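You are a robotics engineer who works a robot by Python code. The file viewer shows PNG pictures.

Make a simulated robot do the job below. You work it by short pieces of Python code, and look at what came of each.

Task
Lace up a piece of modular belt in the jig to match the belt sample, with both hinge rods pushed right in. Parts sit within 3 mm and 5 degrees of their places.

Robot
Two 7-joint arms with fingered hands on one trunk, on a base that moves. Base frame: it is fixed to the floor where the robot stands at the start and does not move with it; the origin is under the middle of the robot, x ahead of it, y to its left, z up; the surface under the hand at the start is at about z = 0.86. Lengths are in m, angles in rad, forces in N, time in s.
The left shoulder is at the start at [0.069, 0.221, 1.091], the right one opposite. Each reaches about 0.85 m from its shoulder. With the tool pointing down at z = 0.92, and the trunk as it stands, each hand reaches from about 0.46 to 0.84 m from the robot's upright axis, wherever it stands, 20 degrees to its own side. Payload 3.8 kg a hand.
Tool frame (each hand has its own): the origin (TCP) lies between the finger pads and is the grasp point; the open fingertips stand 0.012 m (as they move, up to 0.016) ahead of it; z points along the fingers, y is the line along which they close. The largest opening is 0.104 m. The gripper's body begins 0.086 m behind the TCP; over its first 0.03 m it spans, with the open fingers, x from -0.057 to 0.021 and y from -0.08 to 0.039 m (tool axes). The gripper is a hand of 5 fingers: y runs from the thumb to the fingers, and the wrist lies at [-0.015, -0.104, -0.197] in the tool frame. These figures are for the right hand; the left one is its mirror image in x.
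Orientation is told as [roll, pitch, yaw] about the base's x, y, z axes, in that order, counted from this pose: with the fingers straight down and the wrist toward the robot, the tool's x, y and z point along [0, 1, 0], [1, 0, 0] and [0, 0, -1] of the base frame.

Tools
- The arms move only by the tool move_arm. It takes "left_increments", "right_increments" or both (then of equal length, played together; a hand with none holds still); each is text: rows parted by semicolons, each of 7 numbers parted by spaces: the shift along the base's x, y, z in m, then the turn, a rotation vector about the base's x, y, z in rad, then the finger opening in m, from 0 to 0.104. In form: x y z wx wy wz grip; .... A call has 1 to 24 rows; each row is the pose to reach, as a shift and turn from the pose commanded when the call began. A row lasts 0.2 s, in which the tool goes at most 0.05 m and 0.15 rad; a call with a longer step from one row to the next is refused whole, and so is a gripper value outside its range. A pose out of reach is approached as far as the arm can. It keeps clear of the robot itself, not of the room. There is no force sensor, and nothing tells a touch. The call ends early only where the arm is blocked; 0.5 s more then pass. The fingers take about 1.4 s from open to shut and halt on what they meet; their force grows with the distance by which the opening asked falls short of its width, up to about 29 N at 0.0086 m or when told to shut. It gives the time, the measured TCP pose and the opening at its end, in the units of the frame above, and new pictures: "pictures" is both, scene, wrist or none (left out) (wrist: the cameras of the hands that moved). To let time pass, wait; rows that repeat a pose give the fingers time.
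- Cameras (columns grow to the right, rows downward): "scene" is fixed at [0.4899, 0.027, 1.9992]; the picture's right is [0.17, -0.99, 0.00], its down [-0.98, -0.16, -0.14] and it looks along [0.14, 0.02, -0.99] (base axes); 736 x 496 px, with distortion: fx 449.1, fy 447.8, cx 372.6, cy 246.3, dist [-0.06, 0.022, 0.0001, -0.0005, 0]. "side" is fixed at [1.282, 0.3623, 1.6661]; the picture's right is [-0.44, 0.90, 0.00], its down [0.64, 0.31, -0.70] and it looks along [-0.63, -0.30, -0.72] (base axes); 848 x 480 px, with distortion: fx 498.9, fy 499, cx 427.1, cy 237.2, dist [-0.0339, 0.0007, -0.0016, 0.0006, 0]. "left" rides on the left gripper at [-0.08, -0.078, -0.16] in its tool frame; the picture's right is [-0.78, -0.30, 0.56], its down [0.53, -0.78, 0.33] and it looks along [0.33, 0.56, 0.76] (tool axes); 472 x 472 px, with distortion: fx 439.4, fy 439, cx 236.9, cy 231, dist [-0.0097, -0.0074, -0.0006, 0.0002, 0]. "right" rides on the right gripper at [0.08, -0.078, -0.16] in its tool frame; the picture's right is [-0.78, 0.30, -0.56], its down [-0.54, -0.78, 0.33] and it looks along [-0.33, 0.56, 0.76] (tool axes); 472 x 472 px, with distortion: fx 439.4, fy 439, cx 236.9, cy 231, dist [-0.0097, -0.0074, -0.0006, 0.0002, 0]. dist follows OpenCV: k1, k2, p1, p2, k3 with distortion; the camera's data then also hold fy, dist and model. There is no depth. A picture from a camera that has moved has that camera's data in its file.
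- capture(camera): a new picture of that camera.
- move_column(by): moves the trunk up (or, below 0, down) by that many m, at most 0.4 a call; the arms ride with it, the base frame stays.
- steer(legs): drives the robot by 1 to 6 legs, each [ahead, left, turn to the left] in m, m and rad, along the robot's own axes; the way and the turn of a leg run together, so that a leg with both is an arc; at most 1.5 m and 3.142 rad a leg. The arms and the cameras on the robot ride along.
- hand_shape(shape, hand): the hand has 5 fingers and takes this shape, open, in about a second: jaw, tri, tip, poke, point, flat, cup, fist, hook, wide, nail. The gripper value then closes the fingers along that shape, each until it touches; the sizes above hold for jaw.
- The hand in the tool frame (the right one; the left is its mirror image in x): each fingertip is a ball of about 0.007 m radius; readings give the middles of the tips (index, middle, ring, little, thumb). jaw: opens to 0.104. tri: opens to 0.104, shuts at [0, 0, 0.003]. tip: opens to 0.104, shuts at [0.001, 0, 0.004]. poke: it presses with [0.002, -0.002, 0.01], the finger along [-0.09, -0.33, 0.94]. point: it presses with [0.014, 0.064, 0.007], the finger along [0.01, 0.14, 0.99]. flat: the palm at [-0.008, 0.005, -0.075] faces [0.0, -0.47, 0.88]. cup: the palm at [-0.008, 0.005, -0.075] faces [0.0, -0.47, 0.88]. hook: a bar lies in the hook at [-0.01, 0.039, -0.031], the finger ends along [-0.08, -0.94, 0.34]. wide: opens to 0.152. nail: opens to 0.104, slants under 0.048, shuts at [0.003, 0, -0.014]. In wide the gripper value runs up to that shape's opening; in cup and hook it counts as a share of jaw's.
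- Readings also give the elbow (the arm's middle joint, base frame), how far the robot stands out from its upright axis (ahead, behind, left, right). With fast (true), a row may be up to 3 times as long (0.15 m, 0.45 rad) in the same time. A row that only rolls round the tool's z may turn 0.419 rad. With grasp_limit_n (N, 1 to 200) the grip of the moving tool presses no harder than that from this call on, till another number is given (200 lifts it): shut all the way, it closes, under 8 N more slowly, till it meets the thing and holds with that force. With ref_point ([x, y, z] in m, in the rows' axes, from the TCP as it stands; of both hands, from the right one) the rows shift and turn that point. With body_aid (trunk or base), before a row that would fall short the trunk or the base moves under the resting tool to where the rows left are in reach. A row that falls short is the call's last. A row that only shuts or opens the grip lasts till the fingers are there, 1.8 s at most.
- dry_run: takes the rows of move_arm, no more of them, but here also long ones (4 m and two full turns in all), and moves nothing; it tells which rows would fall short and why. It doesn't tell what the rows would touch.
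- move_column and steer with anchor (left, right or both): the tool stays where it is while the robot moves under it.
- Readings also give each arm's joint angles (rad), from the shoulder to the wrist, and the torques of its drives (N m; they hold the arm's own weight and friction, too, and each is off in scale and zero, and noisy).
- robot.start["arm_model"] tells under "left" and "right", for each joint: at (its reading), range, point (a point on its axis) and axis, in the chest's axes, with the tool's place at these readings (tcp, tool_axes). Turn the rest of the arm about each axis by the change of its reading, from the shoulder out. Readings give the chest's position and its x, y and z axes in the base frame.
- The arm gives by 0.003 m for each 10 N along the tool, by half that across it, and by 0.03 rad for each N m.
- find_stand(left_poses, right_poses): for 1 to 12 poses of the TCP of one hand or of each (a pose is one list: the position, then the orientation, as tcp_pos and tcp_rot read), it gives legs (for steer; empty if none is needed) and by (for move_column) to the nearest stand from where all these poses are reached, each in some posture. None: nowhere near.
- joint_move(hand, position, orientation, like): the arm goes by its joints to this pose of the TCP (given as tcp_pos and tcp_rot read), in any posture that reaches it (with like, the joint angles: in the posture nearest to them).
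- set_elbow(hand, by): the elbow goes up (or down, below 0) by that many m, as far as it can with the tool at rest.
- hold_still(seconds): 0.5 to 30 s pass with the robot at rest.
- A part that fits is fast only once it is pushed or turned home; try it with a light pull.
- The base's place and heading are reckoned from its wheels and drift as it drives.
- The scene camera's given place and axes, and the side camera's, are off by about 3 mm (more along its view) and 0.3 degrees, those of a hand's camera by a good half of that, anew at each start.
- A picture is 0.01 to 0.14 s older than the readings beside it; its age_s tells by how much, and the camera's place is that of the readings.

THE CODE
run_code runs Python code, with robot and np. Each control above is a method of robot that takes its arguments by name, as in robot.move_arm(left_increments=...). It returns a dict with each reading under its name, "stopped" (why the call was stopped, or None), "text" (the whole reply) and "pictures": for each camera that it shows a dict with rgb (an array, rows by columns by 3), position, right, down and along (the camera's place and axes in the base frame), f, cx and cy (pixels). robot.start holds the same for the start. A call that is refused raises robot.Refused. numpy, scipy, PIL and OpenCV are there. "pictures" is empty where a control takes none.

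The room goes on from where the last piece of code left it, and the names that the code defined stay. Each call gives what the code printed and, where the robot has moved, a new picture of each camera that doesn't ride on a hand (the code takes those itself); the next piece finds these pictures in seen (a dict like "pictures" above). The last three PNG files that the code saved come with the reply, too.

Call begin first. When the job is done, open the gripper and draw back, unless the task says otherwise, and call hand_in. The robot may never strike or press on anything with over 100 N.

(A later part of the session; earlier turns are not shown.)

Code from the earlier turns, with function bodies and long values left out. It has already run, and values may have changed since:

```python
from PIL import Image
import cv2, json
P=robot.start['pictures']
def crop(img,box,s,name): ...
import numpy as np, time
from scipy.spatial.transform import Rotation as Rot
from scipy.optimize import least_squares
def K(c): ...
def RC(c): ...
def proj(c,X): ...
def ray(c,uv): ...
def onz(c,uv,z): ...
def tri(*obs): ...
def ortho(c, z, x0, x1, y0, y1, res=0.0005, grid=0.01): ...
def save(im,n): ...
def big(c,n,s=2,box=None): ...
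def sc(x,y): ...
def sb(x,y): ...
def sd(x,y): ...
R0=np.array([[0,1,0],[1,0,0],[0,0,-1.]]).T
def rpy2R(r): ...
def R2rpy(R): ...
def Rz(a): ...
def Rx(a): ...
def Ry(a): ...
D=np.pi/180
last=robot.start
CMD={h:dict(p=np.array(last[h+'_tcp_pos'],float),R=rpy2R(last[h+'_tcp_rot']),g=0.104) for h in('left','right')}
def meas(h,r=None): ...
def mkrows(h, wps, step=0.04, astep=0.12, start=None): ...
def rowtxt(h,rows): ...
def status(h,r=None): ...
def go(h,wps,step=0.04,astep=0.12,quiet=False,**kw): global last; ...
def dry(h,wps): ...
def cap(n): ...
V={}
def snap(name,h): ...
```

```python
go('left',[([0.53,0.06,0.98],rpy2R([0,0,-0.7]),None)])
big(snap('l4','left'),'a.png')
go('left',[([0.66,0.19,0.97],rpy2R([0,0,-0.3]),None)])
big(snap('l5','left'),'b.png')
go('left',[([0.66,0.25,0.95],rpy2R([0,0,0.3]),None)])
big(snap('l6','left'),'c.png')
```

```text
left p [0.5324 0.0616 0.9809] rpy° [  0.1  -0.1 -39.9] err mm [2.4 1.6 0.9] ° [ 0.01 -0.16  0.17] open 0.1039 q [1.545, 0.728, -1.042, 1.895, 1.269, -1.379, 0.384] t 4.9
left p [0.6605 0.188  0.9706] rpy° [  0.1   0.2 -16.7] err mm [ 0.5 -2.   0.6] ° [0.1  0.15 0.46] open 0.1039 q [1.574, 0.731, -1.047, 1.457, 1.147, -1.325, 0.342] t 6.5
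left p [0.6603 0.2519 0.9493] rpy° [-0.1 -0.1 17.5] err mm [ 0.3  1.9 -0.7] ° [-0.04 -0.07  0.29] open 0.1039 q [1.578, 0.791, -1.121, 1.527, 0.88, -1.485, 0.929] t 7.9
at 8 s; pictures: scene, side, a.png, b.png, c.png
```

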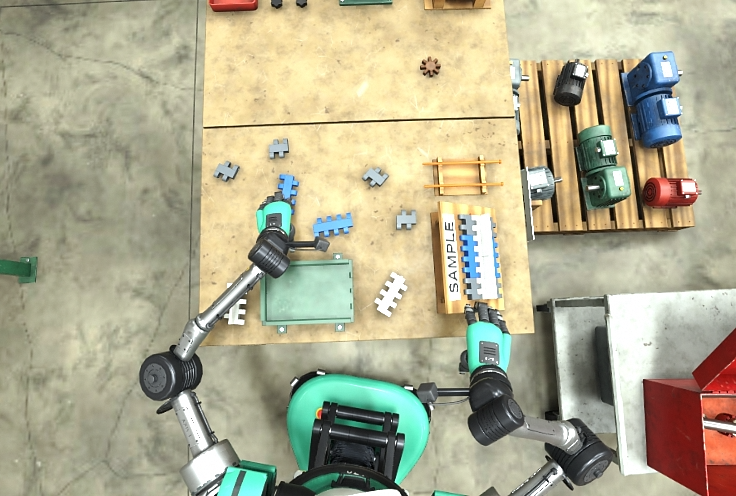

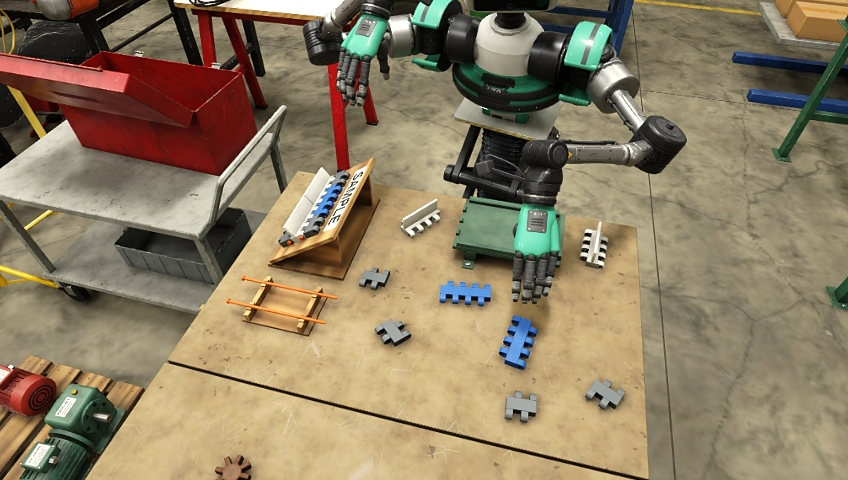

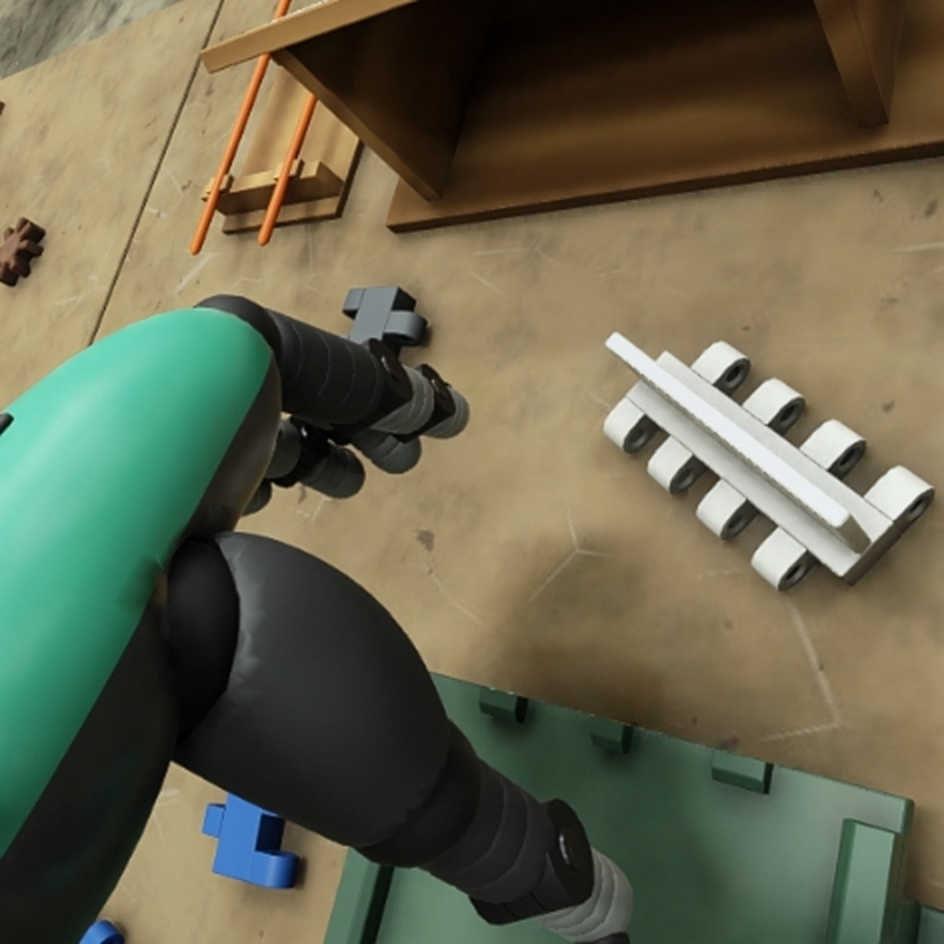

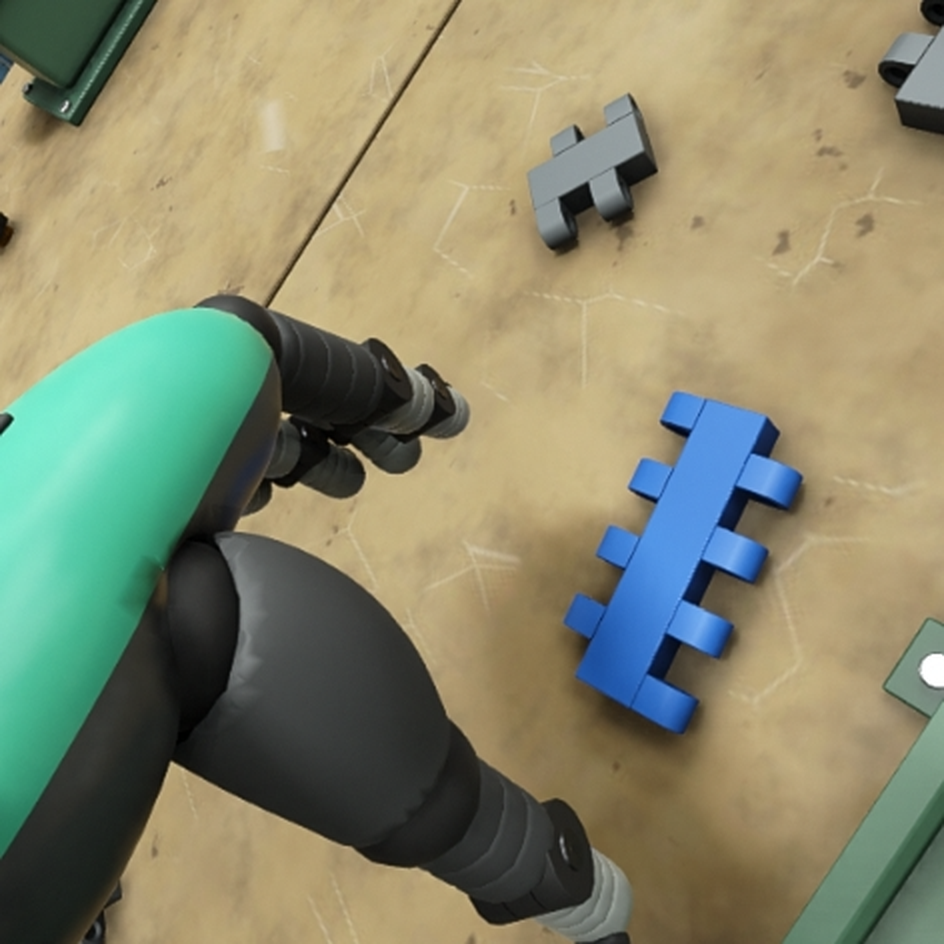

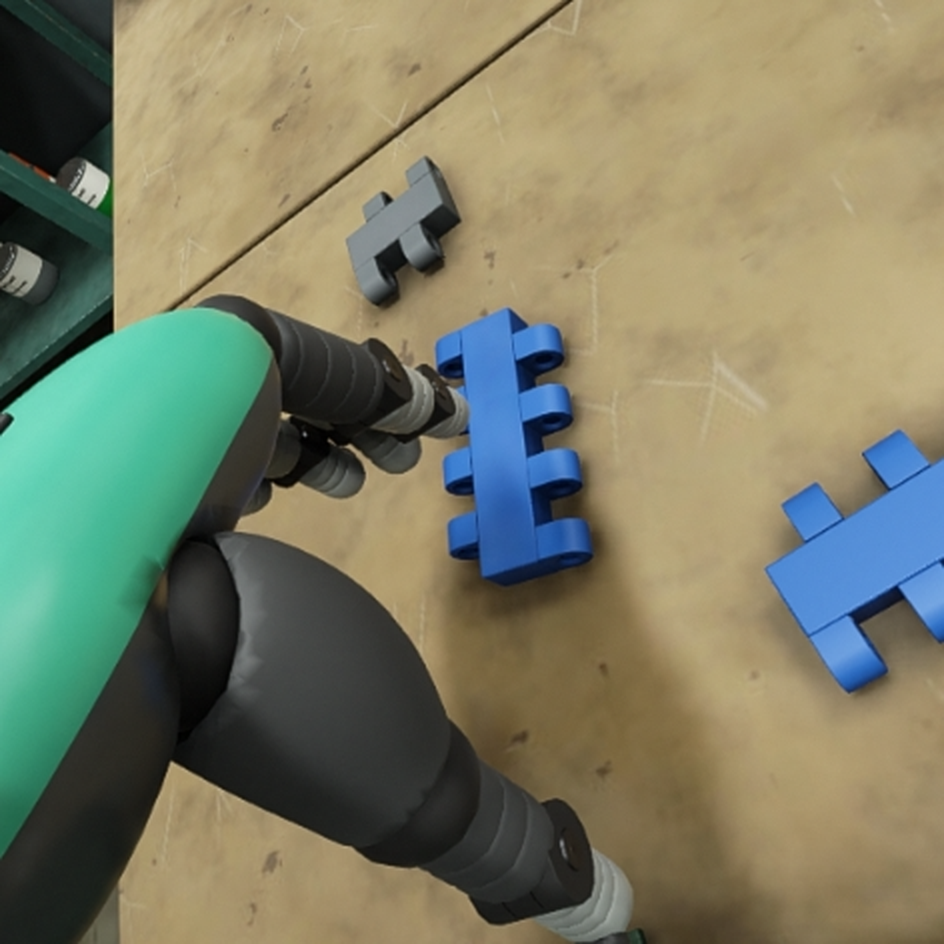

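```python
for i,(p,r) in enumerate([([0.70,0.22,1.00],[0.3,0,0.0]),([0.70,0.26,1.0],[0,-0.4,-0.6]),([0.62,0.28,1.02],[-0.3,0,-0.9]),([0.60,0.18,1.05],[0,0.15,0.5]),([0.58,0.30,1.02],[0,-0.3,-1.3]),([0.52,0.36,1.03],[0,0,0.2])]):
    t=dry('left',[(p,rpy2R(r),None)])
    if not t.startswith('every'): print(t); continue
    go('left',[(p,rpy2R(r),None)]); snap('l%d'%(7+i),'left')
go('left',[([0.50,0.45,1.08],rpy2R([0,0,0.2]),None)]); snap('l13','left')
def mont(ims,n,cols=3):
    while len(ims)%cols: ims.append(np.zeros_like(ims[0]))
    save(np.vstack([np.hstack(ims[i:i+cols]) for i in range(0,len(ims),cols)]),n)
mont([V[k]['rgb'] for k in V if int(k[1:])>=7],'a.png',4)
```

```text
left p [0.6987 0.2188 1.0015] rpy° [17.3  0.1  0.1] err mm [-1.3 -1.2  1.5] ° [0.11 0.11 0.11] open 0.1039 q [1.758, 0.539, -1.208, 1.246, 0.834, -1.517, 0.496] t 9.1
left p [0.7006 0.2594 1.0004] rpy° [  0.  -23.1 -34. ] err mm [ 0.6 -0.6  0.4] ° [-0.1  -0.14  0.34] open 0.1039 q [1.41, 0.909, -0.86, 1.36, 1.555, -0.911, -0.337] t 10.9
left p [0.6184 0.2805 1.0188] rpy° [-17.4   0.1 -51.6] err mm [-1.6  0.5 -1.2] ° [-0.02  0.21  0.  ] open 0.1039 q [1.674, 0.723, -0.897, 0.901, 1.761, -1.674, -0.572] t 12.6
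left p [0.601  0.1805 1.0508] rpy° [ 0.2  8.5 28.9] err mm [1.  0.5 0.8] ° [0.23 0.06 0.2 ] open 0.1039 q [1.874, 0.635, -1.213, 1.501, 1.114, -1.859, 1.213] t 15.4
left p [0.5794 0.3011 1.0205] rpy° [  0.2 -17.4 -74.6] err mm [-0.6  1.1  0.5] ° [-0.18 -0.22 -0.06] open 0.1039 q [1.489, 0.998, -0.827, 1.208, 2.094, -1.536, -1.051] t 19.0
left p [0.5199 0.3606 1.0307] rpy° [-0.1 -0.2 11.9] err mm [-0.1  0.6  0.7] ° [-0.01 -0.24  0.4 ] open 0.1039 q [1.538, 1.361, -0.895, 1.967, 1.241, -1.522, 0.735] t 22.0
left p [0.4984 0.4541 1.0808] rpy° [-0.1  0.3 11.7] err mm [-1.6  4.1  0.8] ° [-0.13  0.33  0.23] open 0.1039 q [1.58, 1.464, -0.801, 1.773, 1.367, -1.564, 0.447] t 23.0
at 23 s; pictures: scene, side, a.png
```

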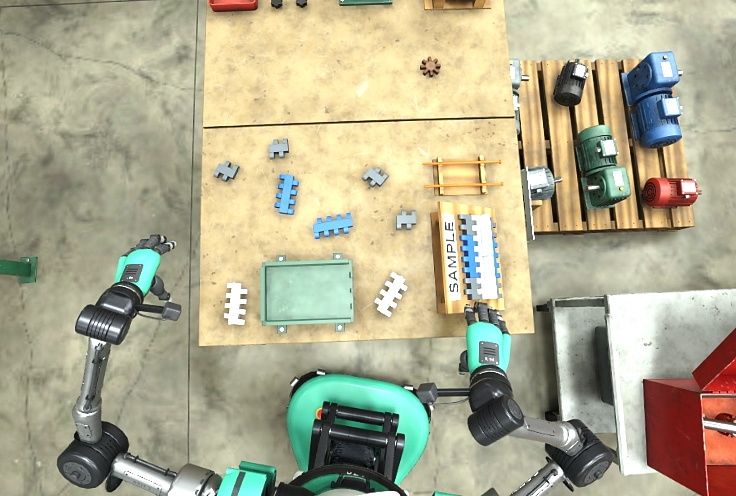

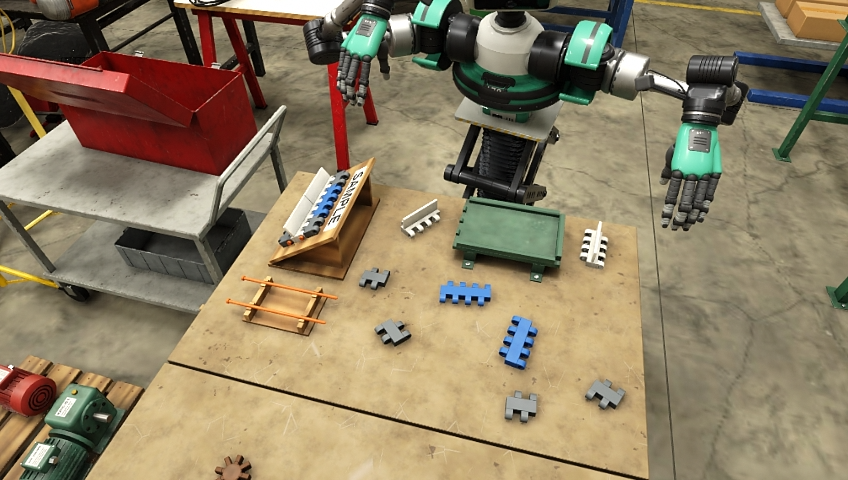

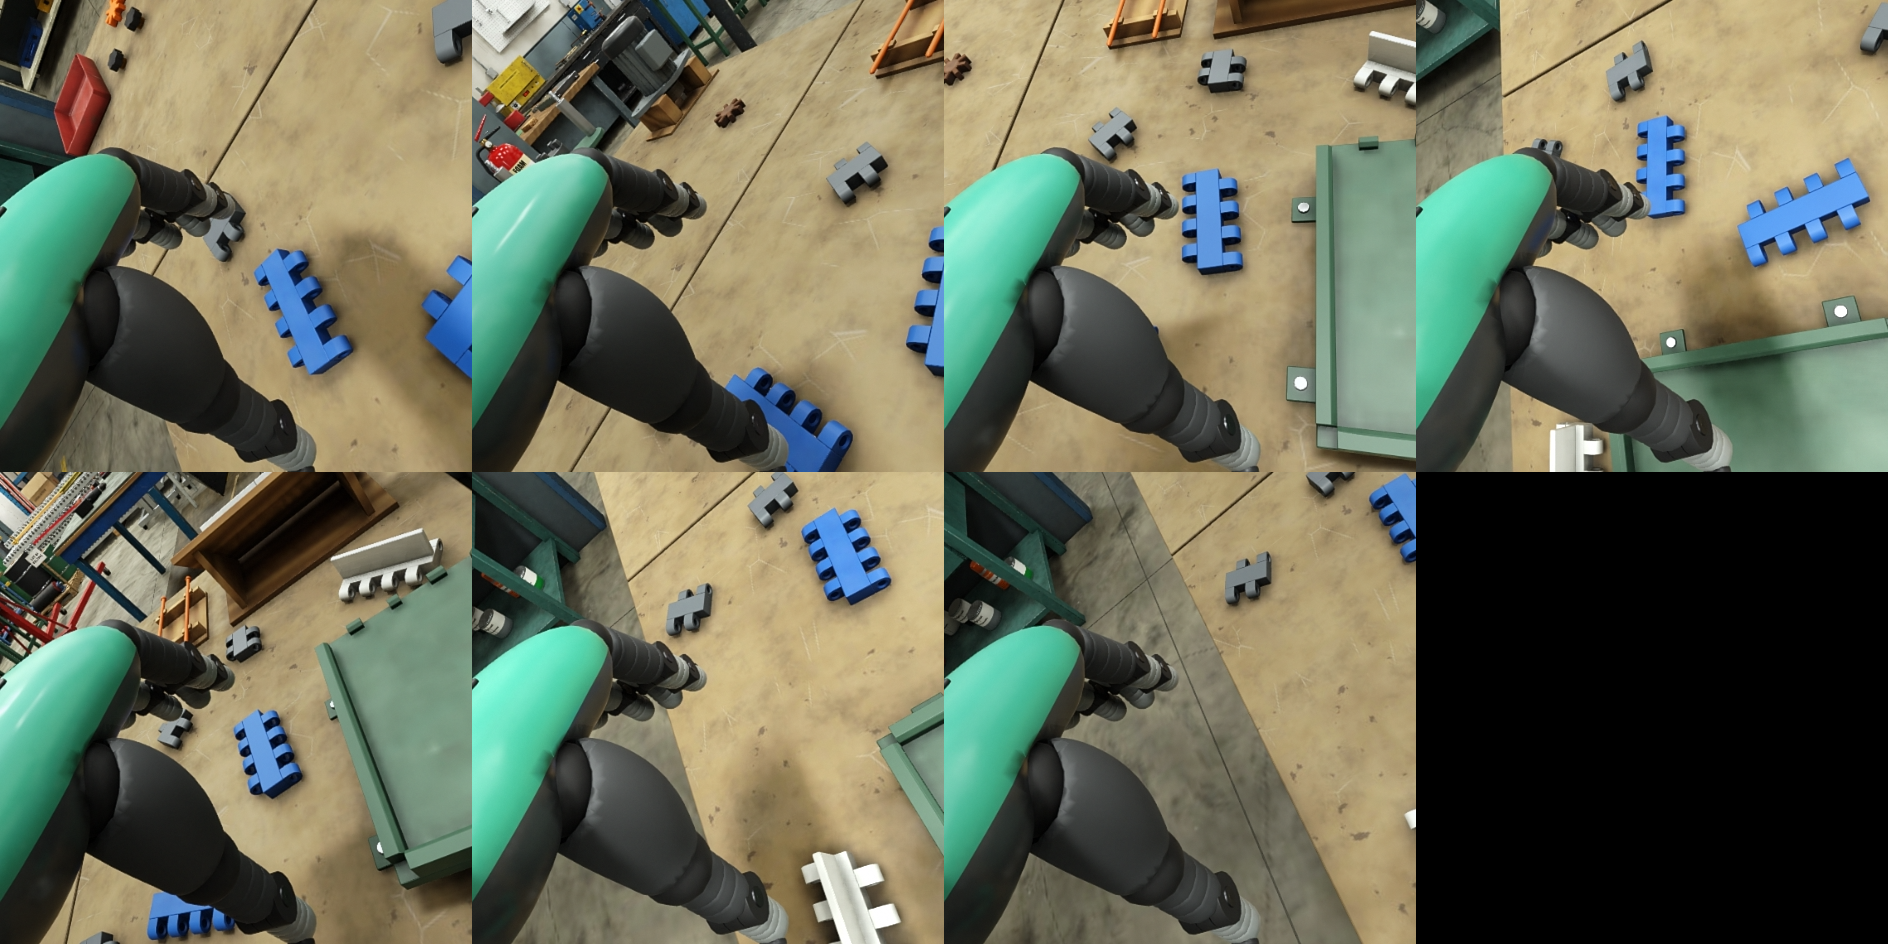

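```python
go('right',[([0.55,-0.02,1.13],rpy2R([0,0,0.2]),None)]); snap('r0','right')
for i,(p,r) in enumerate([([0.47,0.08,1.05],[0,0,0.2]),([0.50,0.14,1.0],[0,0,0.6]),([0.54,0.06,1.0],[0,-0.3,1.2]),([0.64,0.08,1.0],[0,0,0.7]),([0.66,0.06,1.02],[-0.3,0,0.1]),([0.68,0.02,1.04],[0.3,-0.2,0.5]),([0.62,0.08,1.06],[0,0.1,-0.3]),([0.76,-0.08,1.08],[0,-0.3,0.0])]):
    t=dry('right',[(p,rpy2R(r),None)])
    if not t.startswith('every'): print(t); continue
    go('right',[(p,rpy2R(r),None)]); snap('r%d'%(1+i),'right')
mont([V[k]['rgb'] for k in V if k[0]=='r'],'b.png',3)
```

```text
right p [ 0.5482 -0.0214  1.1296] rpy° [ 0.  -0.1 10.9] err mm [-1.8 -1.4 -0.4] ° [ 0.02 -0.11 -0.52] open 0.1036 q [2.004, 0.443, -1.173, 1.6, -1.881, 1.681, -2.243] t 24.5
right p [0.4706 0.0801 1.0489] rpy° [-0.1  0.  11.5] err mm [ 0.6  0.1 -1.1] ° [-0.11 -0.02  0.06] open 0.1036 q [1.939, 0.264, -1.283, 1.81, -1.972, 1.693, -1.871] t 25.9
right p [0.4972 0.1409 1.0011] rpy° [ 0.2  0.1 34.3] err mm [-2.8  0.9  1.1] ° [ 0.16  0.18 -0.11] open 0.1036 q [1.831, 0.18, -1.335, 1.637, -1.984, 1.384, -2.279] t 27.2
right hand would fall short: row 1 (row 1: joint 7 at its end (1 is at the shoulder); short by 0.017 m and 0.122 rad; another posture of the arm reaches the last pose; with body_aid the robot looks for a place from which the rows are in reach)
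right fingertips at the last pose, as now bent (base frame): [[0.554, 0.114, 1.014], [0.57, 0.109, 1.013], [0.586, 0.102, 1.017], [0.597, 0.089, 1.035], [0.519, 0.007, 0.98]]
right p [0.6416 0.0789 0.9987] rpy° [ 0.2  0.1 40.2] err mm [ 1.6 -1.1 -1.3] ° [0.09 0.15 0.06] open 0.1036 q [1.806, 0.157, -1.288, 1.101, -1.824, 1.213, -2.899] t 28.7
right p [0.6594 0.0589 1.0181] rpy° [-16.8   0.    5.5] err mm [-0.6 -1.1 -1.9] ° [ 0.34  0.03 -0.23] open 0.1036 q [1.983, -0.101, -1.51, 0.871, -2.1, 1.501, -2.381] t 30.4
right p [0.6802 0.0194 1.0393] rpy° [ 17.4 -11.1  28.5] err mm [ 0.2 -0.6 -0.7] ° [ 0.03  0.41 -0.07] open 0.1036 q [1.716, 0.375, -1.134, 1.189, -1.742, 1.044, -2.808] t 32.4
right p [0.6181 0.0797 1.0591] rpy° [ -0.1   5.6 -17.2] err mm [-1.9 -0.3 -0.9] ° [-0.09 -0.09 -0.05] open 0.1036 q [2.046, -0.096, -1.428, 0.887, -1.96, 1.667, -1.916] t 34.6
right p [ 0.7553 -0.0792  1.0759] rpy° [  0.1 -17.3  -0.2] err mm [-4.7  0.8 -4.1] ° [ 0.11 -0.11 -0.14] open 0.1036 q [1.977, 0.346, -1.485, 1.086, -2.142, 1.112, -2.295] t 36.4
at 36 s; pictures: scene, side, b.png
```

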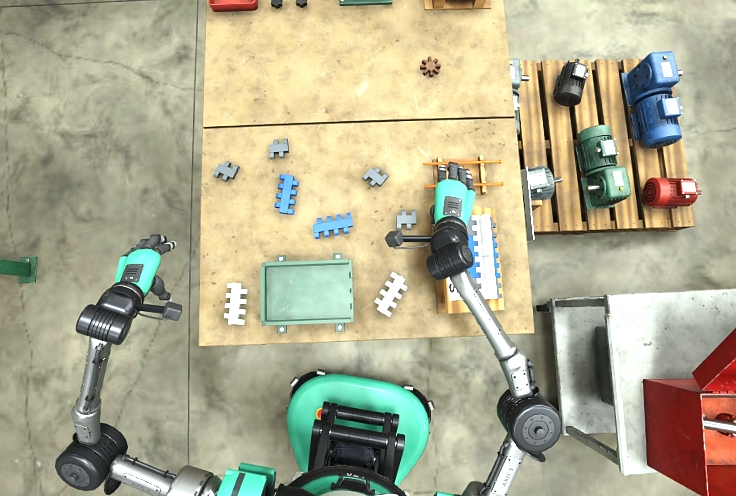

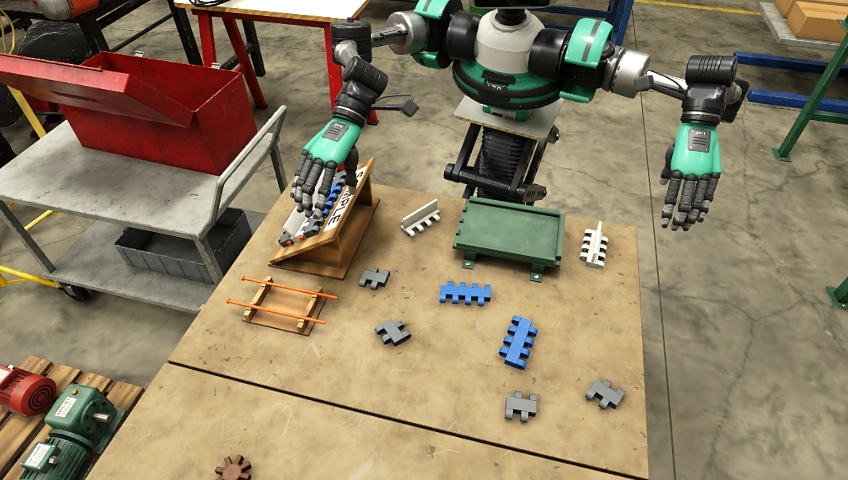

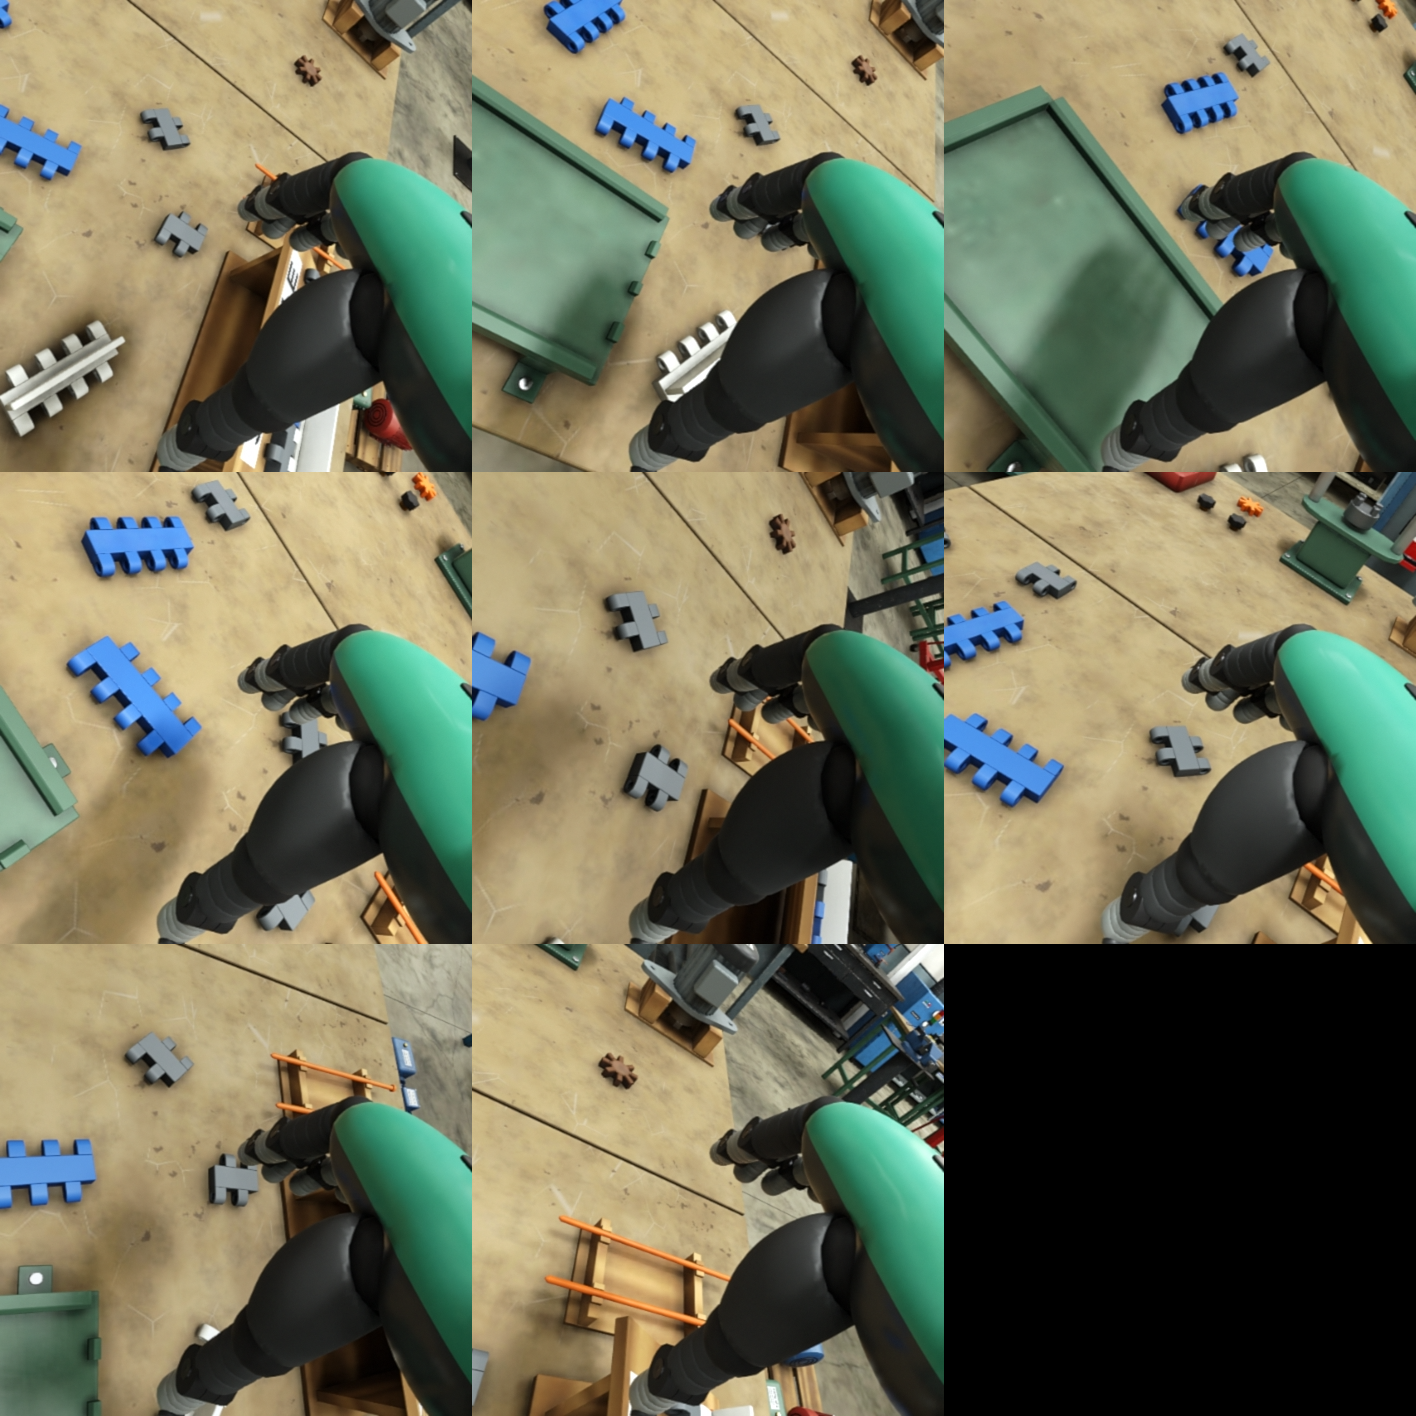

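```python
V['scene']=dict(seen['scene']); V['side']=dict(seen['side'])
X0,X1,Y0,Y1=0.36,1.10,-0.32,0.52; RES=0.0007
xs=np.arange(X1,X0,-RES); ys=np.arange(Y1,Y0,-RES)
XX,YY=np.meshgrid(xs,ys,indexing='ij')
def tablemask(c):
    hsv=cv2.cvtColor(cv2.GaussianBlur(c['rgb'],(0,0),1.0),cv2.COLOR_RGB2HSV)
    m=((hsv[...,0]>=12)&(hsv[...,0]<=27)&(hsv[...,1]>35)&(hsv[...,1]<150)&(hsv[...,2]>75)).astype(np.uint8)
    m=cv2.morphologyEx(m,cv2.MORPH_CLOSE,np.ones((5,5),np.uint8))
    return cv2.erode(m,np.ones((7,7),np.uint8),borderValue=0)
def orthoG(c,z):
    Xw=np.c_[XX.ravel(),YY.ravel(),np.full(XX.size,z)]
    Yc=(Xw-c['position'])@RC(c).T
    n=Yc[:,:2]/np.maximum(Yc[:,2:],1e-3); r2=(n**2).sum(1); k1,k2,p1,p2,_=c['dist']
    f=1+k1*r2+k2*r2**2
    u=c['f']*(n[:,0]*f+2*p1*n[:,0]*n[:,1]+p2*(r2+2*n[:,0]**2))+c['cx']; v=c['fy']*(n[:,1]*f+p1*(r2+2*n[:,1]**2)+2*p2*n[:,0]*n[:,1])+c['cy']
    bad=(r2>1.2)|(Yc[:,2]<0.02); u[bad]=-100
    u=u.reshape(XX.shape).astype(np.float32); v=v.reshape(XX.shape).astype(np.float32)
    g=np.log(c['rgb'].astype(np.float32)[...,1:].mean(2)+10)
    G=cv2.remap(g,u,v,cv2.INTER_CUBIC); m=cv2.remap(tablemask(c),u,v,cv2.INTER_NEAREST)
    if 'hand' in c: m[(np.linalg.norm(Yc,axis=1)>0.62).reshape(XX.shape)]=0
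    mf=m.astype(np.float32)
    H=cv2.GaussianBlur(G*mf,(0,0),1.3)/(cv2.GaussianBlur(mf,(0,0),1.3)+1e-4)-cv2.GaussianBlur(G*mf,(0,0),7)/(cv2.GaussianBlur(mf,(0,0),7)+1e-4)
    return H*mf,m
def o2w(q,r,z): return np.c_[X1-np.asarray(r)*RES,Y1-np.asarray(q)*RES,np.full(len(q),z)]
def match(Ha,ma,Hb,mb,W=20,S=12,thr=0.75,N=60):
    m=cv2.erode(ma&mb,np.ones((2*W+5,2*W+5),np.uint8),borderValue=0); m[:W+S+1]=0;m[-W-S-1:]=0;m[:,:W+S+1]=0;m[:,-W-S-1:]=0
    if m.sum()<50: return []
    pts=cv2.goodFeaturesToTrack(Ha,N,0.01,18,mask=m,blockSize=21)
    if pts is None: return []
    out=[]
    for q,r in pts.reshape(-1,2).astype(int):
        T=Ha[r-W:r+W+1,q-W:q+W+1]; I=Hb[r-W-S:r+W+S+1,q-W-S:q+W+S+1]
        C=cv2.matchTemplate(I,T,cv2.TM_CCOEFF_NORMED); i,j=np.unravel_index(C.argmax(),C.shape)
        if C[i,j]<thr or i in(0,2*S) or j in(0,2*S): continue
        di=0.5*(C[i-1,j]-C[i+1,j])/(C[i-1,j]-2*C[i,j]+C[i+1,j]); dj=0.5*(C[i,j-1]-C[i,j+1])/(C[i,j-1]-2*C[i,j]+C[i,j+1])
        out.append((q,r,q+j-S+dj,r+i-S+di))
    return out
t0=time.time()
ZT=0.86
OG={k:orthoG(V[k],ZT) for k in V}
names=list(V); M=[]
for i,a in enumerate(names):
    for b in names[i+1:]:
        o=np.array(match(*OG[a],*OG[b]))
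        if len(o)>=4:
            M.append((a,b,proj(V[a],o2w(o[:,0],o[:,1],ZT)),proj(V[b],o2w(o[:,2],o[:,3],ZT))))
print(len(M),sum(len(m[2]) for m in M),time.time()-t0)
from collections import Counter
cn=Counter()
for a,b,u,v in M: cn[a]+=len(u); cn[b]+=len(u)
print(cn)
```

```text
206 7166 41.90581703186035
Counter({'side': 1114, 'l8': 907, 'r6': 871, 'r0': 794, 'r7': 773, 'r5': 769, 'r1': 752, 'l10': 746, 'l2': 738, 'scene': 682, 'l5': 673, 'l9': 641, 'r4': 632, 'l6': 594, 'l1': 587, 'l7': 566, 'l3': 562, 'r2': 494, 'l12': 386, 'l11': 383, 'l13': 270, 'r8': 246, 'l4': 152})
at 36 s; pictures: none, as the robot has not moved
```

```python
from scipy.sparse import lil_matrix
def adj(c,d):
    # d: shift (camera axes, m), rotvec (camera axes)
    R=RC(c); o=dict(c); o['position']=c['position']+R.T@d[:3]
    R2=(R.T@Rot.from_rotvec(d[3:]).as_matrix()).T; o['right'],o['down'],o['along']=R2; return o
grp={k:(V[k].get('hand') or k) for k in names}; G=['left','right','scene','side']
hv=[k for k in names if 'hand' in V[k]]
def norm(c,uv):
    n=cv2.undistortPoints(np.array(uv,float).reshape(-1,1,2),K(c),np.array(c['dist'],float)).reshape(-1,2); return np.c_[n,np.ones(len(n))]
MN=[(a,b,norm(V[a],u),norm(V[b],v)) for a,b,u,v in M]
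def cams(x):
    o={}
    for k in names:
        d=x[6*G.index(grp[k]):][:6].copy()
        if k in hv: d=d+x[25+6*hv.index(k):][:6]
        c=adj(V[k],d); o[k]=(c['position'],np.array([c['right'],c['down'],c['along']]))
    return o
def res(x,raw=False):
    C=cams(x); z=0.86+x[24]; out=[]
    for a,b,u,v in MN:
        pa,Ra=C[a]; pb,Rb=C[b]
        da=u@Ra; db=v@Rb
        A=pa+da*((z-pa[2])/da[:,2])[:,None]; B=pb+db*((z-pb[2])/db[:,2])[:,None]
        s=0.0003 if (a in hv and b in hv) else 0.0007
        e=(A-B)[:,:2]/s
        if not raw:
            n=np.linalg.norm(e,axis=1,keepdims=True)+1e-9; e=e*np.sqrt(np.log1p(n**2))/n
        out.append(e.ravel())
    pri=[x[:12]/np.tile([.002]*3+[.004]*3,2),x[12:24]/np.tile([.004]*3+[.006]*3,2),x[25:]/np.tile([.0005]*3+[.0015]*3,len(hv))]
    return np.concatenate(out+pri) if not raw else out
x0=np.zeros(25+6*len(hv)); t0=time.time()
s=least_squares(res,x0,x_scale=0.001,max_nfev=25); xs_=s.x
print(time.time()-t0,s.cost)
for i,g in enumerate(G): print(g,xs_[6*i:6*i+3]*1000,xs_[6*i+3:6*i+6]/D)
print('z',0.86+xs_[24])
pv=xs_[25:].reshape(-1,6)
for k,d in zip(hv,pv): print(k,np.round(d[:3]*1000,2),np.round(d[3:]/D,2))
e=np.concatenate(res(xs_,True)); print(np.median(np.abs(e)))
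cov=np.linalg.inv(s.jac.T@s.jac); print(np.sqrt(np.diag(cov))[:25]*1000)
```

```text
49.161712646484375 1469.3093170649754
left [ 1.4417  1.3604 -1.3203] [-0.048   0.1872 -0.0257]
right [-1.5097  0.1693 -3.961 ] [ 0.0724  0.0121 -0.0047]
scene [ 1.2357 -1.4333 -0.8345] [-0.0476  0.3017 -0.1296]
side [-0.1433  3.0859  4.3362] [ 0.2056 -0.0359 -0.1535]
z 0.8585002085846797
l1 [0.54 0.4  0.54] [ 0.   -0.01 -0.03]
l2 [ 0.63 -0.61 -0.7 ] [-0.02 -0.04 -0.  ]
l3 [ 0.15 -0.28 -0.21] [ 0.07 -0.04  0.01]
l4 [-0.41 -0.02 -0.09] [-0.01 -0.02  0.07]
l5 [ 0.34 -0.09  0.18] [ 0.06  0.08 -0.05]
l6 [ 0.39  1.21 -0.88] [ 0.08 -0.04  0.02]
l7 [-0.91  0.2  -0.14] [-0.05  0.04 -0.08]
l8 [-0.61 -0.64  0.69] [-0.02  0.02  0.03]
l9 [ 0.01 -0.14 -0.65] [-0.02 -0.01  0.01]
l10 [ 0.11 -0.46  0.67] [ 0.01  0.03 -0.05]
l11 [-0.66  0.51 -0.18] [-0.15 -0.05 -0.04]
l12 [-0.02 -0.15  0.88] [0.08 0.05 0.07]
l13 [ 0.51  0.13 -0.17] [-0.05  0.01  0.03]
r0 [-0.55 -0.06  1.41] [-0.02  0.01 -0.02]
r1 [-0.75 -0.06 -0.9 ] [ 0.06 -0.03 -0.02]
r2 [ 0.54 -0.43  0.47] [-0.    0.03  0.02]
r4 [-0.27  0.03  0.57] [ 0.04  0.05 -0.06]
r5 [-0.13 -0.46 -0.52] [-0.07  0.04  0.06]
r6 [ 0.57  0.44 -0.38] [ 0.01 -0.02 -0.03]
r7 [ 0.48  0.47 -0.19] [-0.02 -0.01  0.03]
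r8 [ 0.03  0.06 -0.71] [ 0.01 -0.08  0.02]
0.22595764673135255
[0.4544 0.3349 0.4389 0.5981 0.5188 0.6755 0.4282 0.4081 0.4656 0.6969 0.6122 0.747  0.9907 1.0775 1.001  0.8972 0.8195 0.7501 0.6798 0.5493 0.9448 0.3434
 0.6056 0.5523 0.6077]
at 36 s; pictures: none, as the robot has not moved
```

```python
ZT=0.8585
HE={g:xs_[6*i:6*i+6].copy() for i,g in enumerate(G)}
VC={}
for k in names:
    d=HE[grp[k]].copy()
    if k in hv: d=d+pv[hv.index(k)]
    VC[k]=adj(V[k],d)
def snap(name,h):
    c=cap(h); 
    if h in('left','right'): c['tp'],c['tR']=meas(h); c['hand']=h
    V[name]=c; VC[name]=adj(c,HE[h]); return VC[name]
def b2(x,y): return ((x+.5)/2-.5,(y+.5)/2-.5)
print('blue corner top',tri((VC['l5'],b2(576,676)),(VC['l6'],b2(765,570)),(VC['l2'],b2(443,283)),(VC['l1'],b2(555,264))))
print('blue corner top2',tri((VC['l5'],b2(766,415)),(VC['l2'],b2(571,97)),(VC['l1'],b2(703,123))))
print('flight',tri((VC['l4'],b2(611,337)),(VC['l3'],b2(758,45))))
def orthoF(c,o,yaw,z,a0,a1,b0,b1,res=0.0001,grid=0.01):
    # frame at o with yaw; up=+a, right=-b
    A,B=np.meshgrid(np.arange(a1,a0,-res),np.arange(b1,b0,-res),indexing='ij')
    X=np.c_[A.ravel(),B.ravel(),np.zeros(A.size)]@Rz(yaw).T+np.array([o[0],o[1],z])
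    p=fproj(c,X).reshape(A.shape+(2,)).astype(np.float32)
    im=np.ascontiguousarray(cv2.remap(c['rgb'],p[...,0],p[...,1],cv2.INTER_CUBIC))
    if grid:
        for x in np.arange(np.ceil(a0/grid)*grid,a1,grid):
            r=int(round((a1-x)/res)); cv2.line(im,(0,r),(8,r),(255,0,0),1); cv2.putText(im,'%.0f'%(x*1000),(10,r+4),0,0.4,(255,0,0),1)
        for y in np.arange(np.ceil(b0/grid)*grid,b1,grid):
            q=int(round((b1-y)/res)); cv2.line(im,(q,0),(q,8),(255,0,0),1); cv2.putText(im,'%.0f'%(y*1000),(q-10,20),0,0.4,(255,0,0),1)
    return im
def fproj(c,Xw):
    Yc=(np.atleast_2d(Xw)-c['position'])@RC(c).T
    n=Yc[:,:2]/np.maximum(Yc[:,2:],1e-3); r2=np.minimum((n**2).sum(1),1.5); k1,k2,p1,p2,_=c['dist']
    f=1+k1*r2+k2*r2**2
    u=c['f']*(n[:,0]*f+2*p1*n[:,0]*n[:,1]+p2*(r2+2*n[:,0]**2))+c['cx']; v=c['fy']*(n[:,1]*f+p1*(r2+2*n[:,1]**2)+2*p2*n[:,0]*n[:,1])+c['cy']
    return np.c_[u,v]
save(np.vstack([orthoF(VC[k],(0.688,0.163),19*D,0.8725,-0.035,0.035,-0.06,0.06) for k in('l5','l9')]),'a.png')
big(VC['l4'],'b.png',7,(290,155,472,305))
```

```text
blue corner top (array([0.681 , 0.2083, 0.8724]), [array([ 0.6, -0.2]), array([ 0.9, -0.1]), array([-0.1,  0.1]), array([-0.7,  0.2])])
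blue corner top2 (array([0.6962, 0.107 , 0.8728]), [array([-0.2,  0.1]), array([-0.5, -0.2]), array([0.5, 0.2])])
flight (array([ 0.5858, -0.0365,  0.9025]), [array([-0.3, -0. ]), array([0.3, 0. ])])
at 36 s; pictures: a.png, b.png
```

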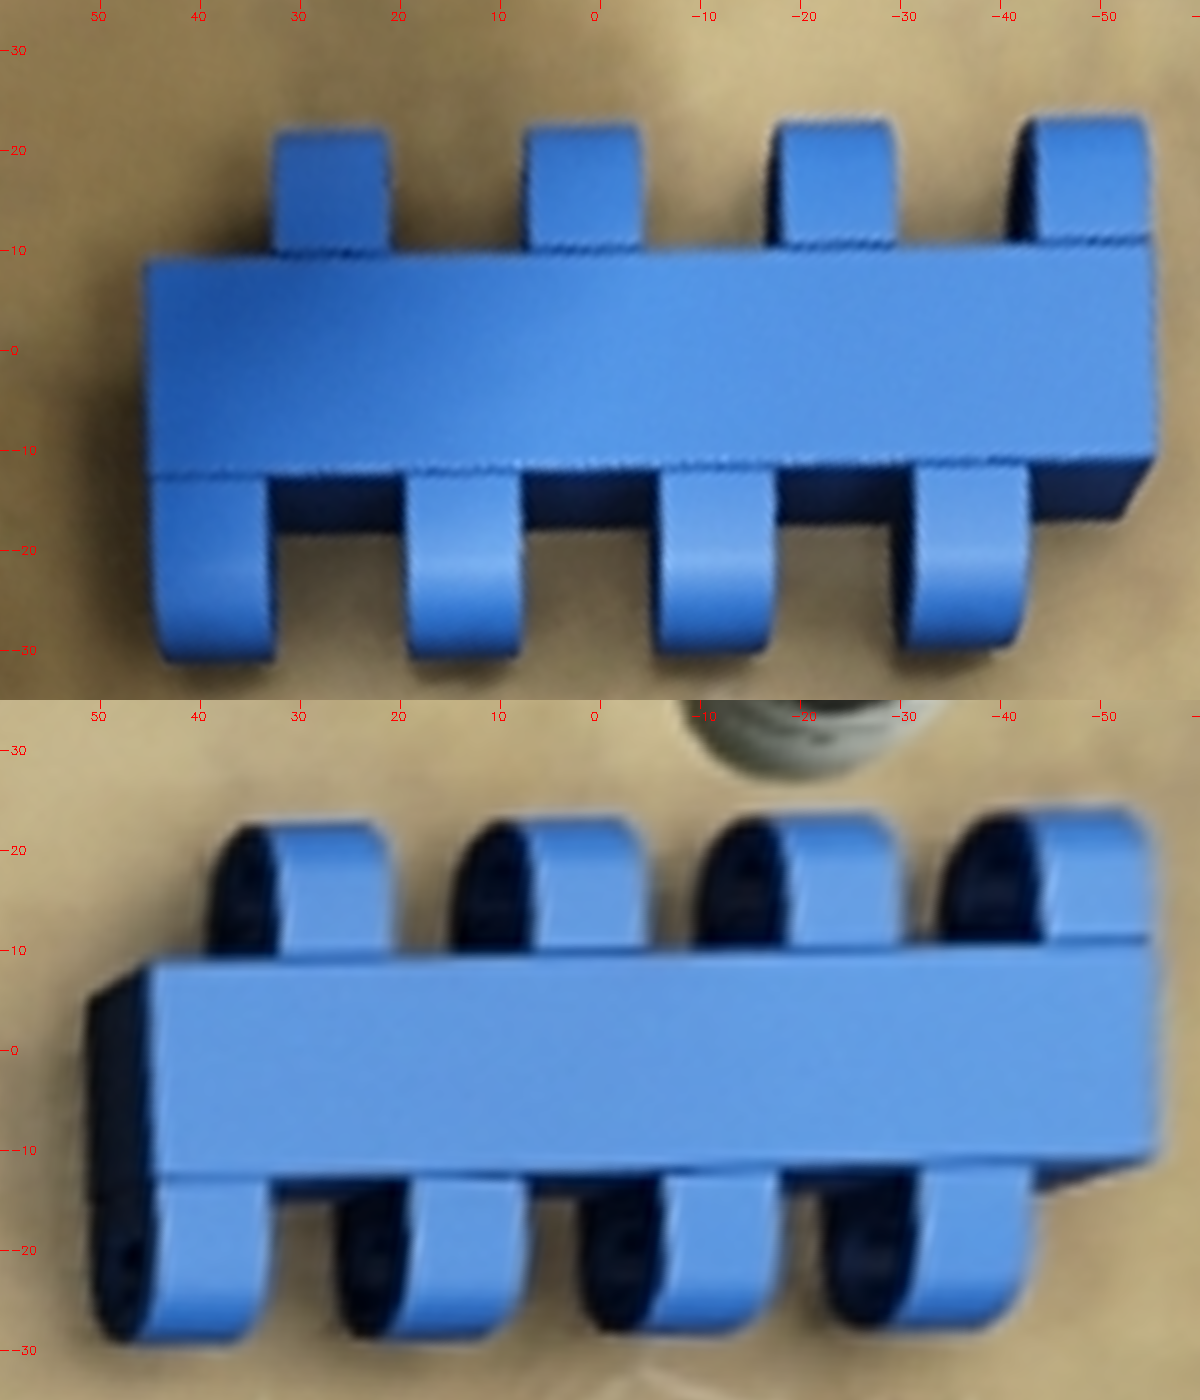

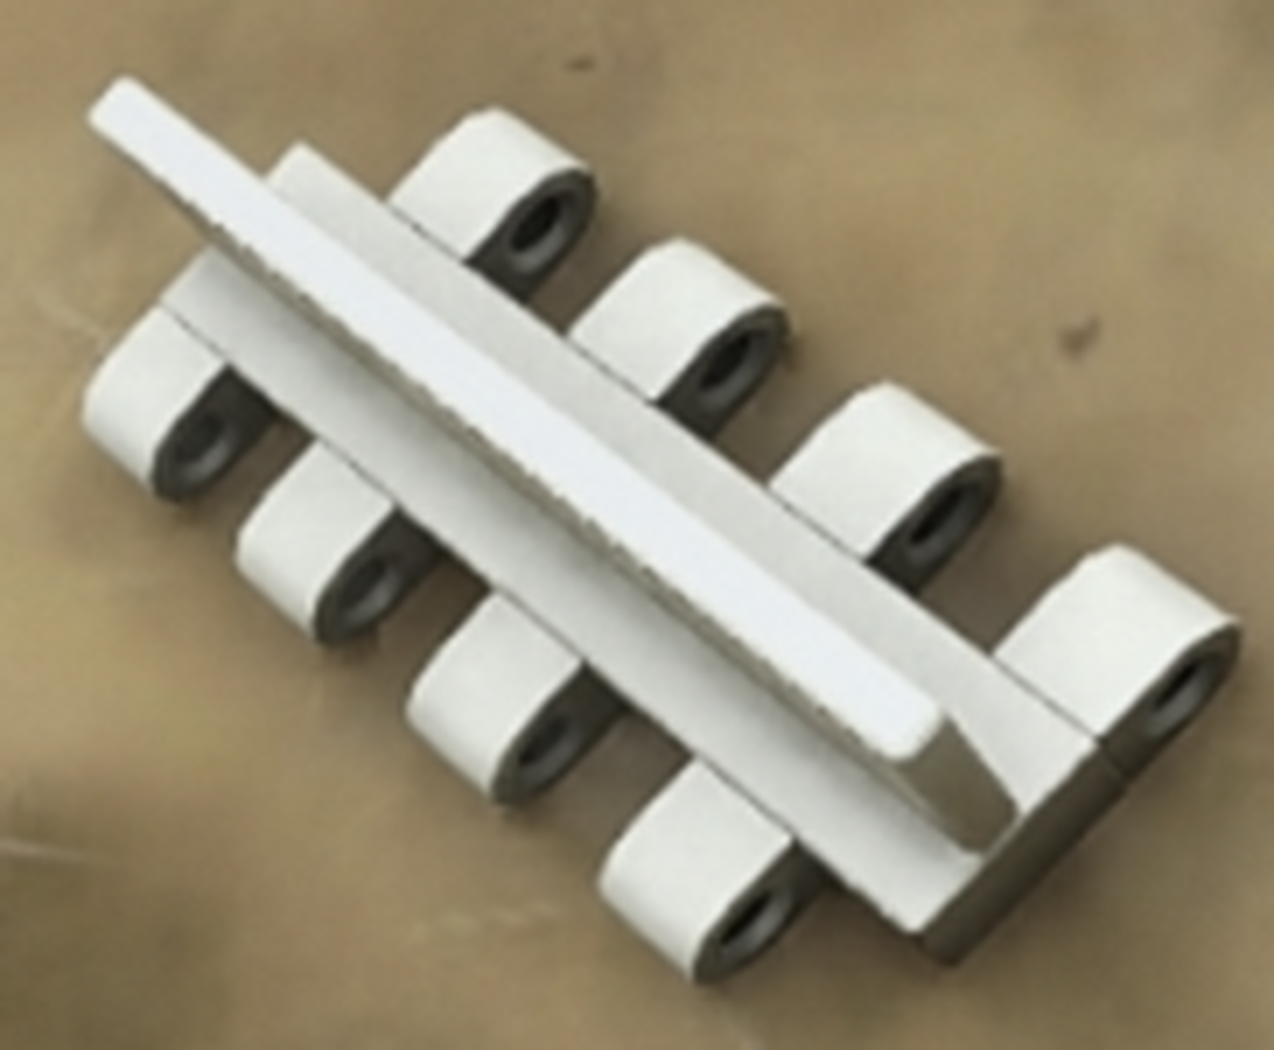

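```python
def zoom(c,box,s,gain=1.0):
    im=np.clip(255*(c['rgb']/255.)**(1/gain),0,255).astype(np.uint8)
    im=np.array(Image.fromarray(im).crop(box).resize((int((box[2]-box[0])*s),int((box[3]-box[1])*s)),Image.BICUBIC))
    for x in range((box[0]//10+1)*10,box[2],10):
        q=int((x+.5-box[0])*s); cv2.line(im,(q,0),(q,8),(255,0,0),1); cv2.putText(im,str(x),(q-12,20),0,0.4,(255,0,0),1)
    for y in range((box[1]//10+1)*10,box[3],10):
        q=int((y+.5-box[1])*s); cv2.line(im,(0,q),(8,q),(255,0,0),1); cv2.putText(im,str(y),(10,q+4),0,0.4,(255,0,0),1)
    return im
save(np.vstack([zoom(VC['l3'],(232,160,472,250),7,1.4),zoom(VC['l4'],(232,330,472,440),7,1.4)]),'a.png')
save(np.hstack([zoom(VC['l2'],(180,260,250,330),10,1.5),zoom(VC['l2'],(315,400,385,470),10,1.5)]),'b.png')
save(np.hstack([zoom(VC['r2'],(60,70,150,160),8,1.5),zoom(VC['r7'],(30,330,120,420),8,1.5)]),'c.png')
```

```text
at 36 s; pictures: a.png, b.png, c.png
```

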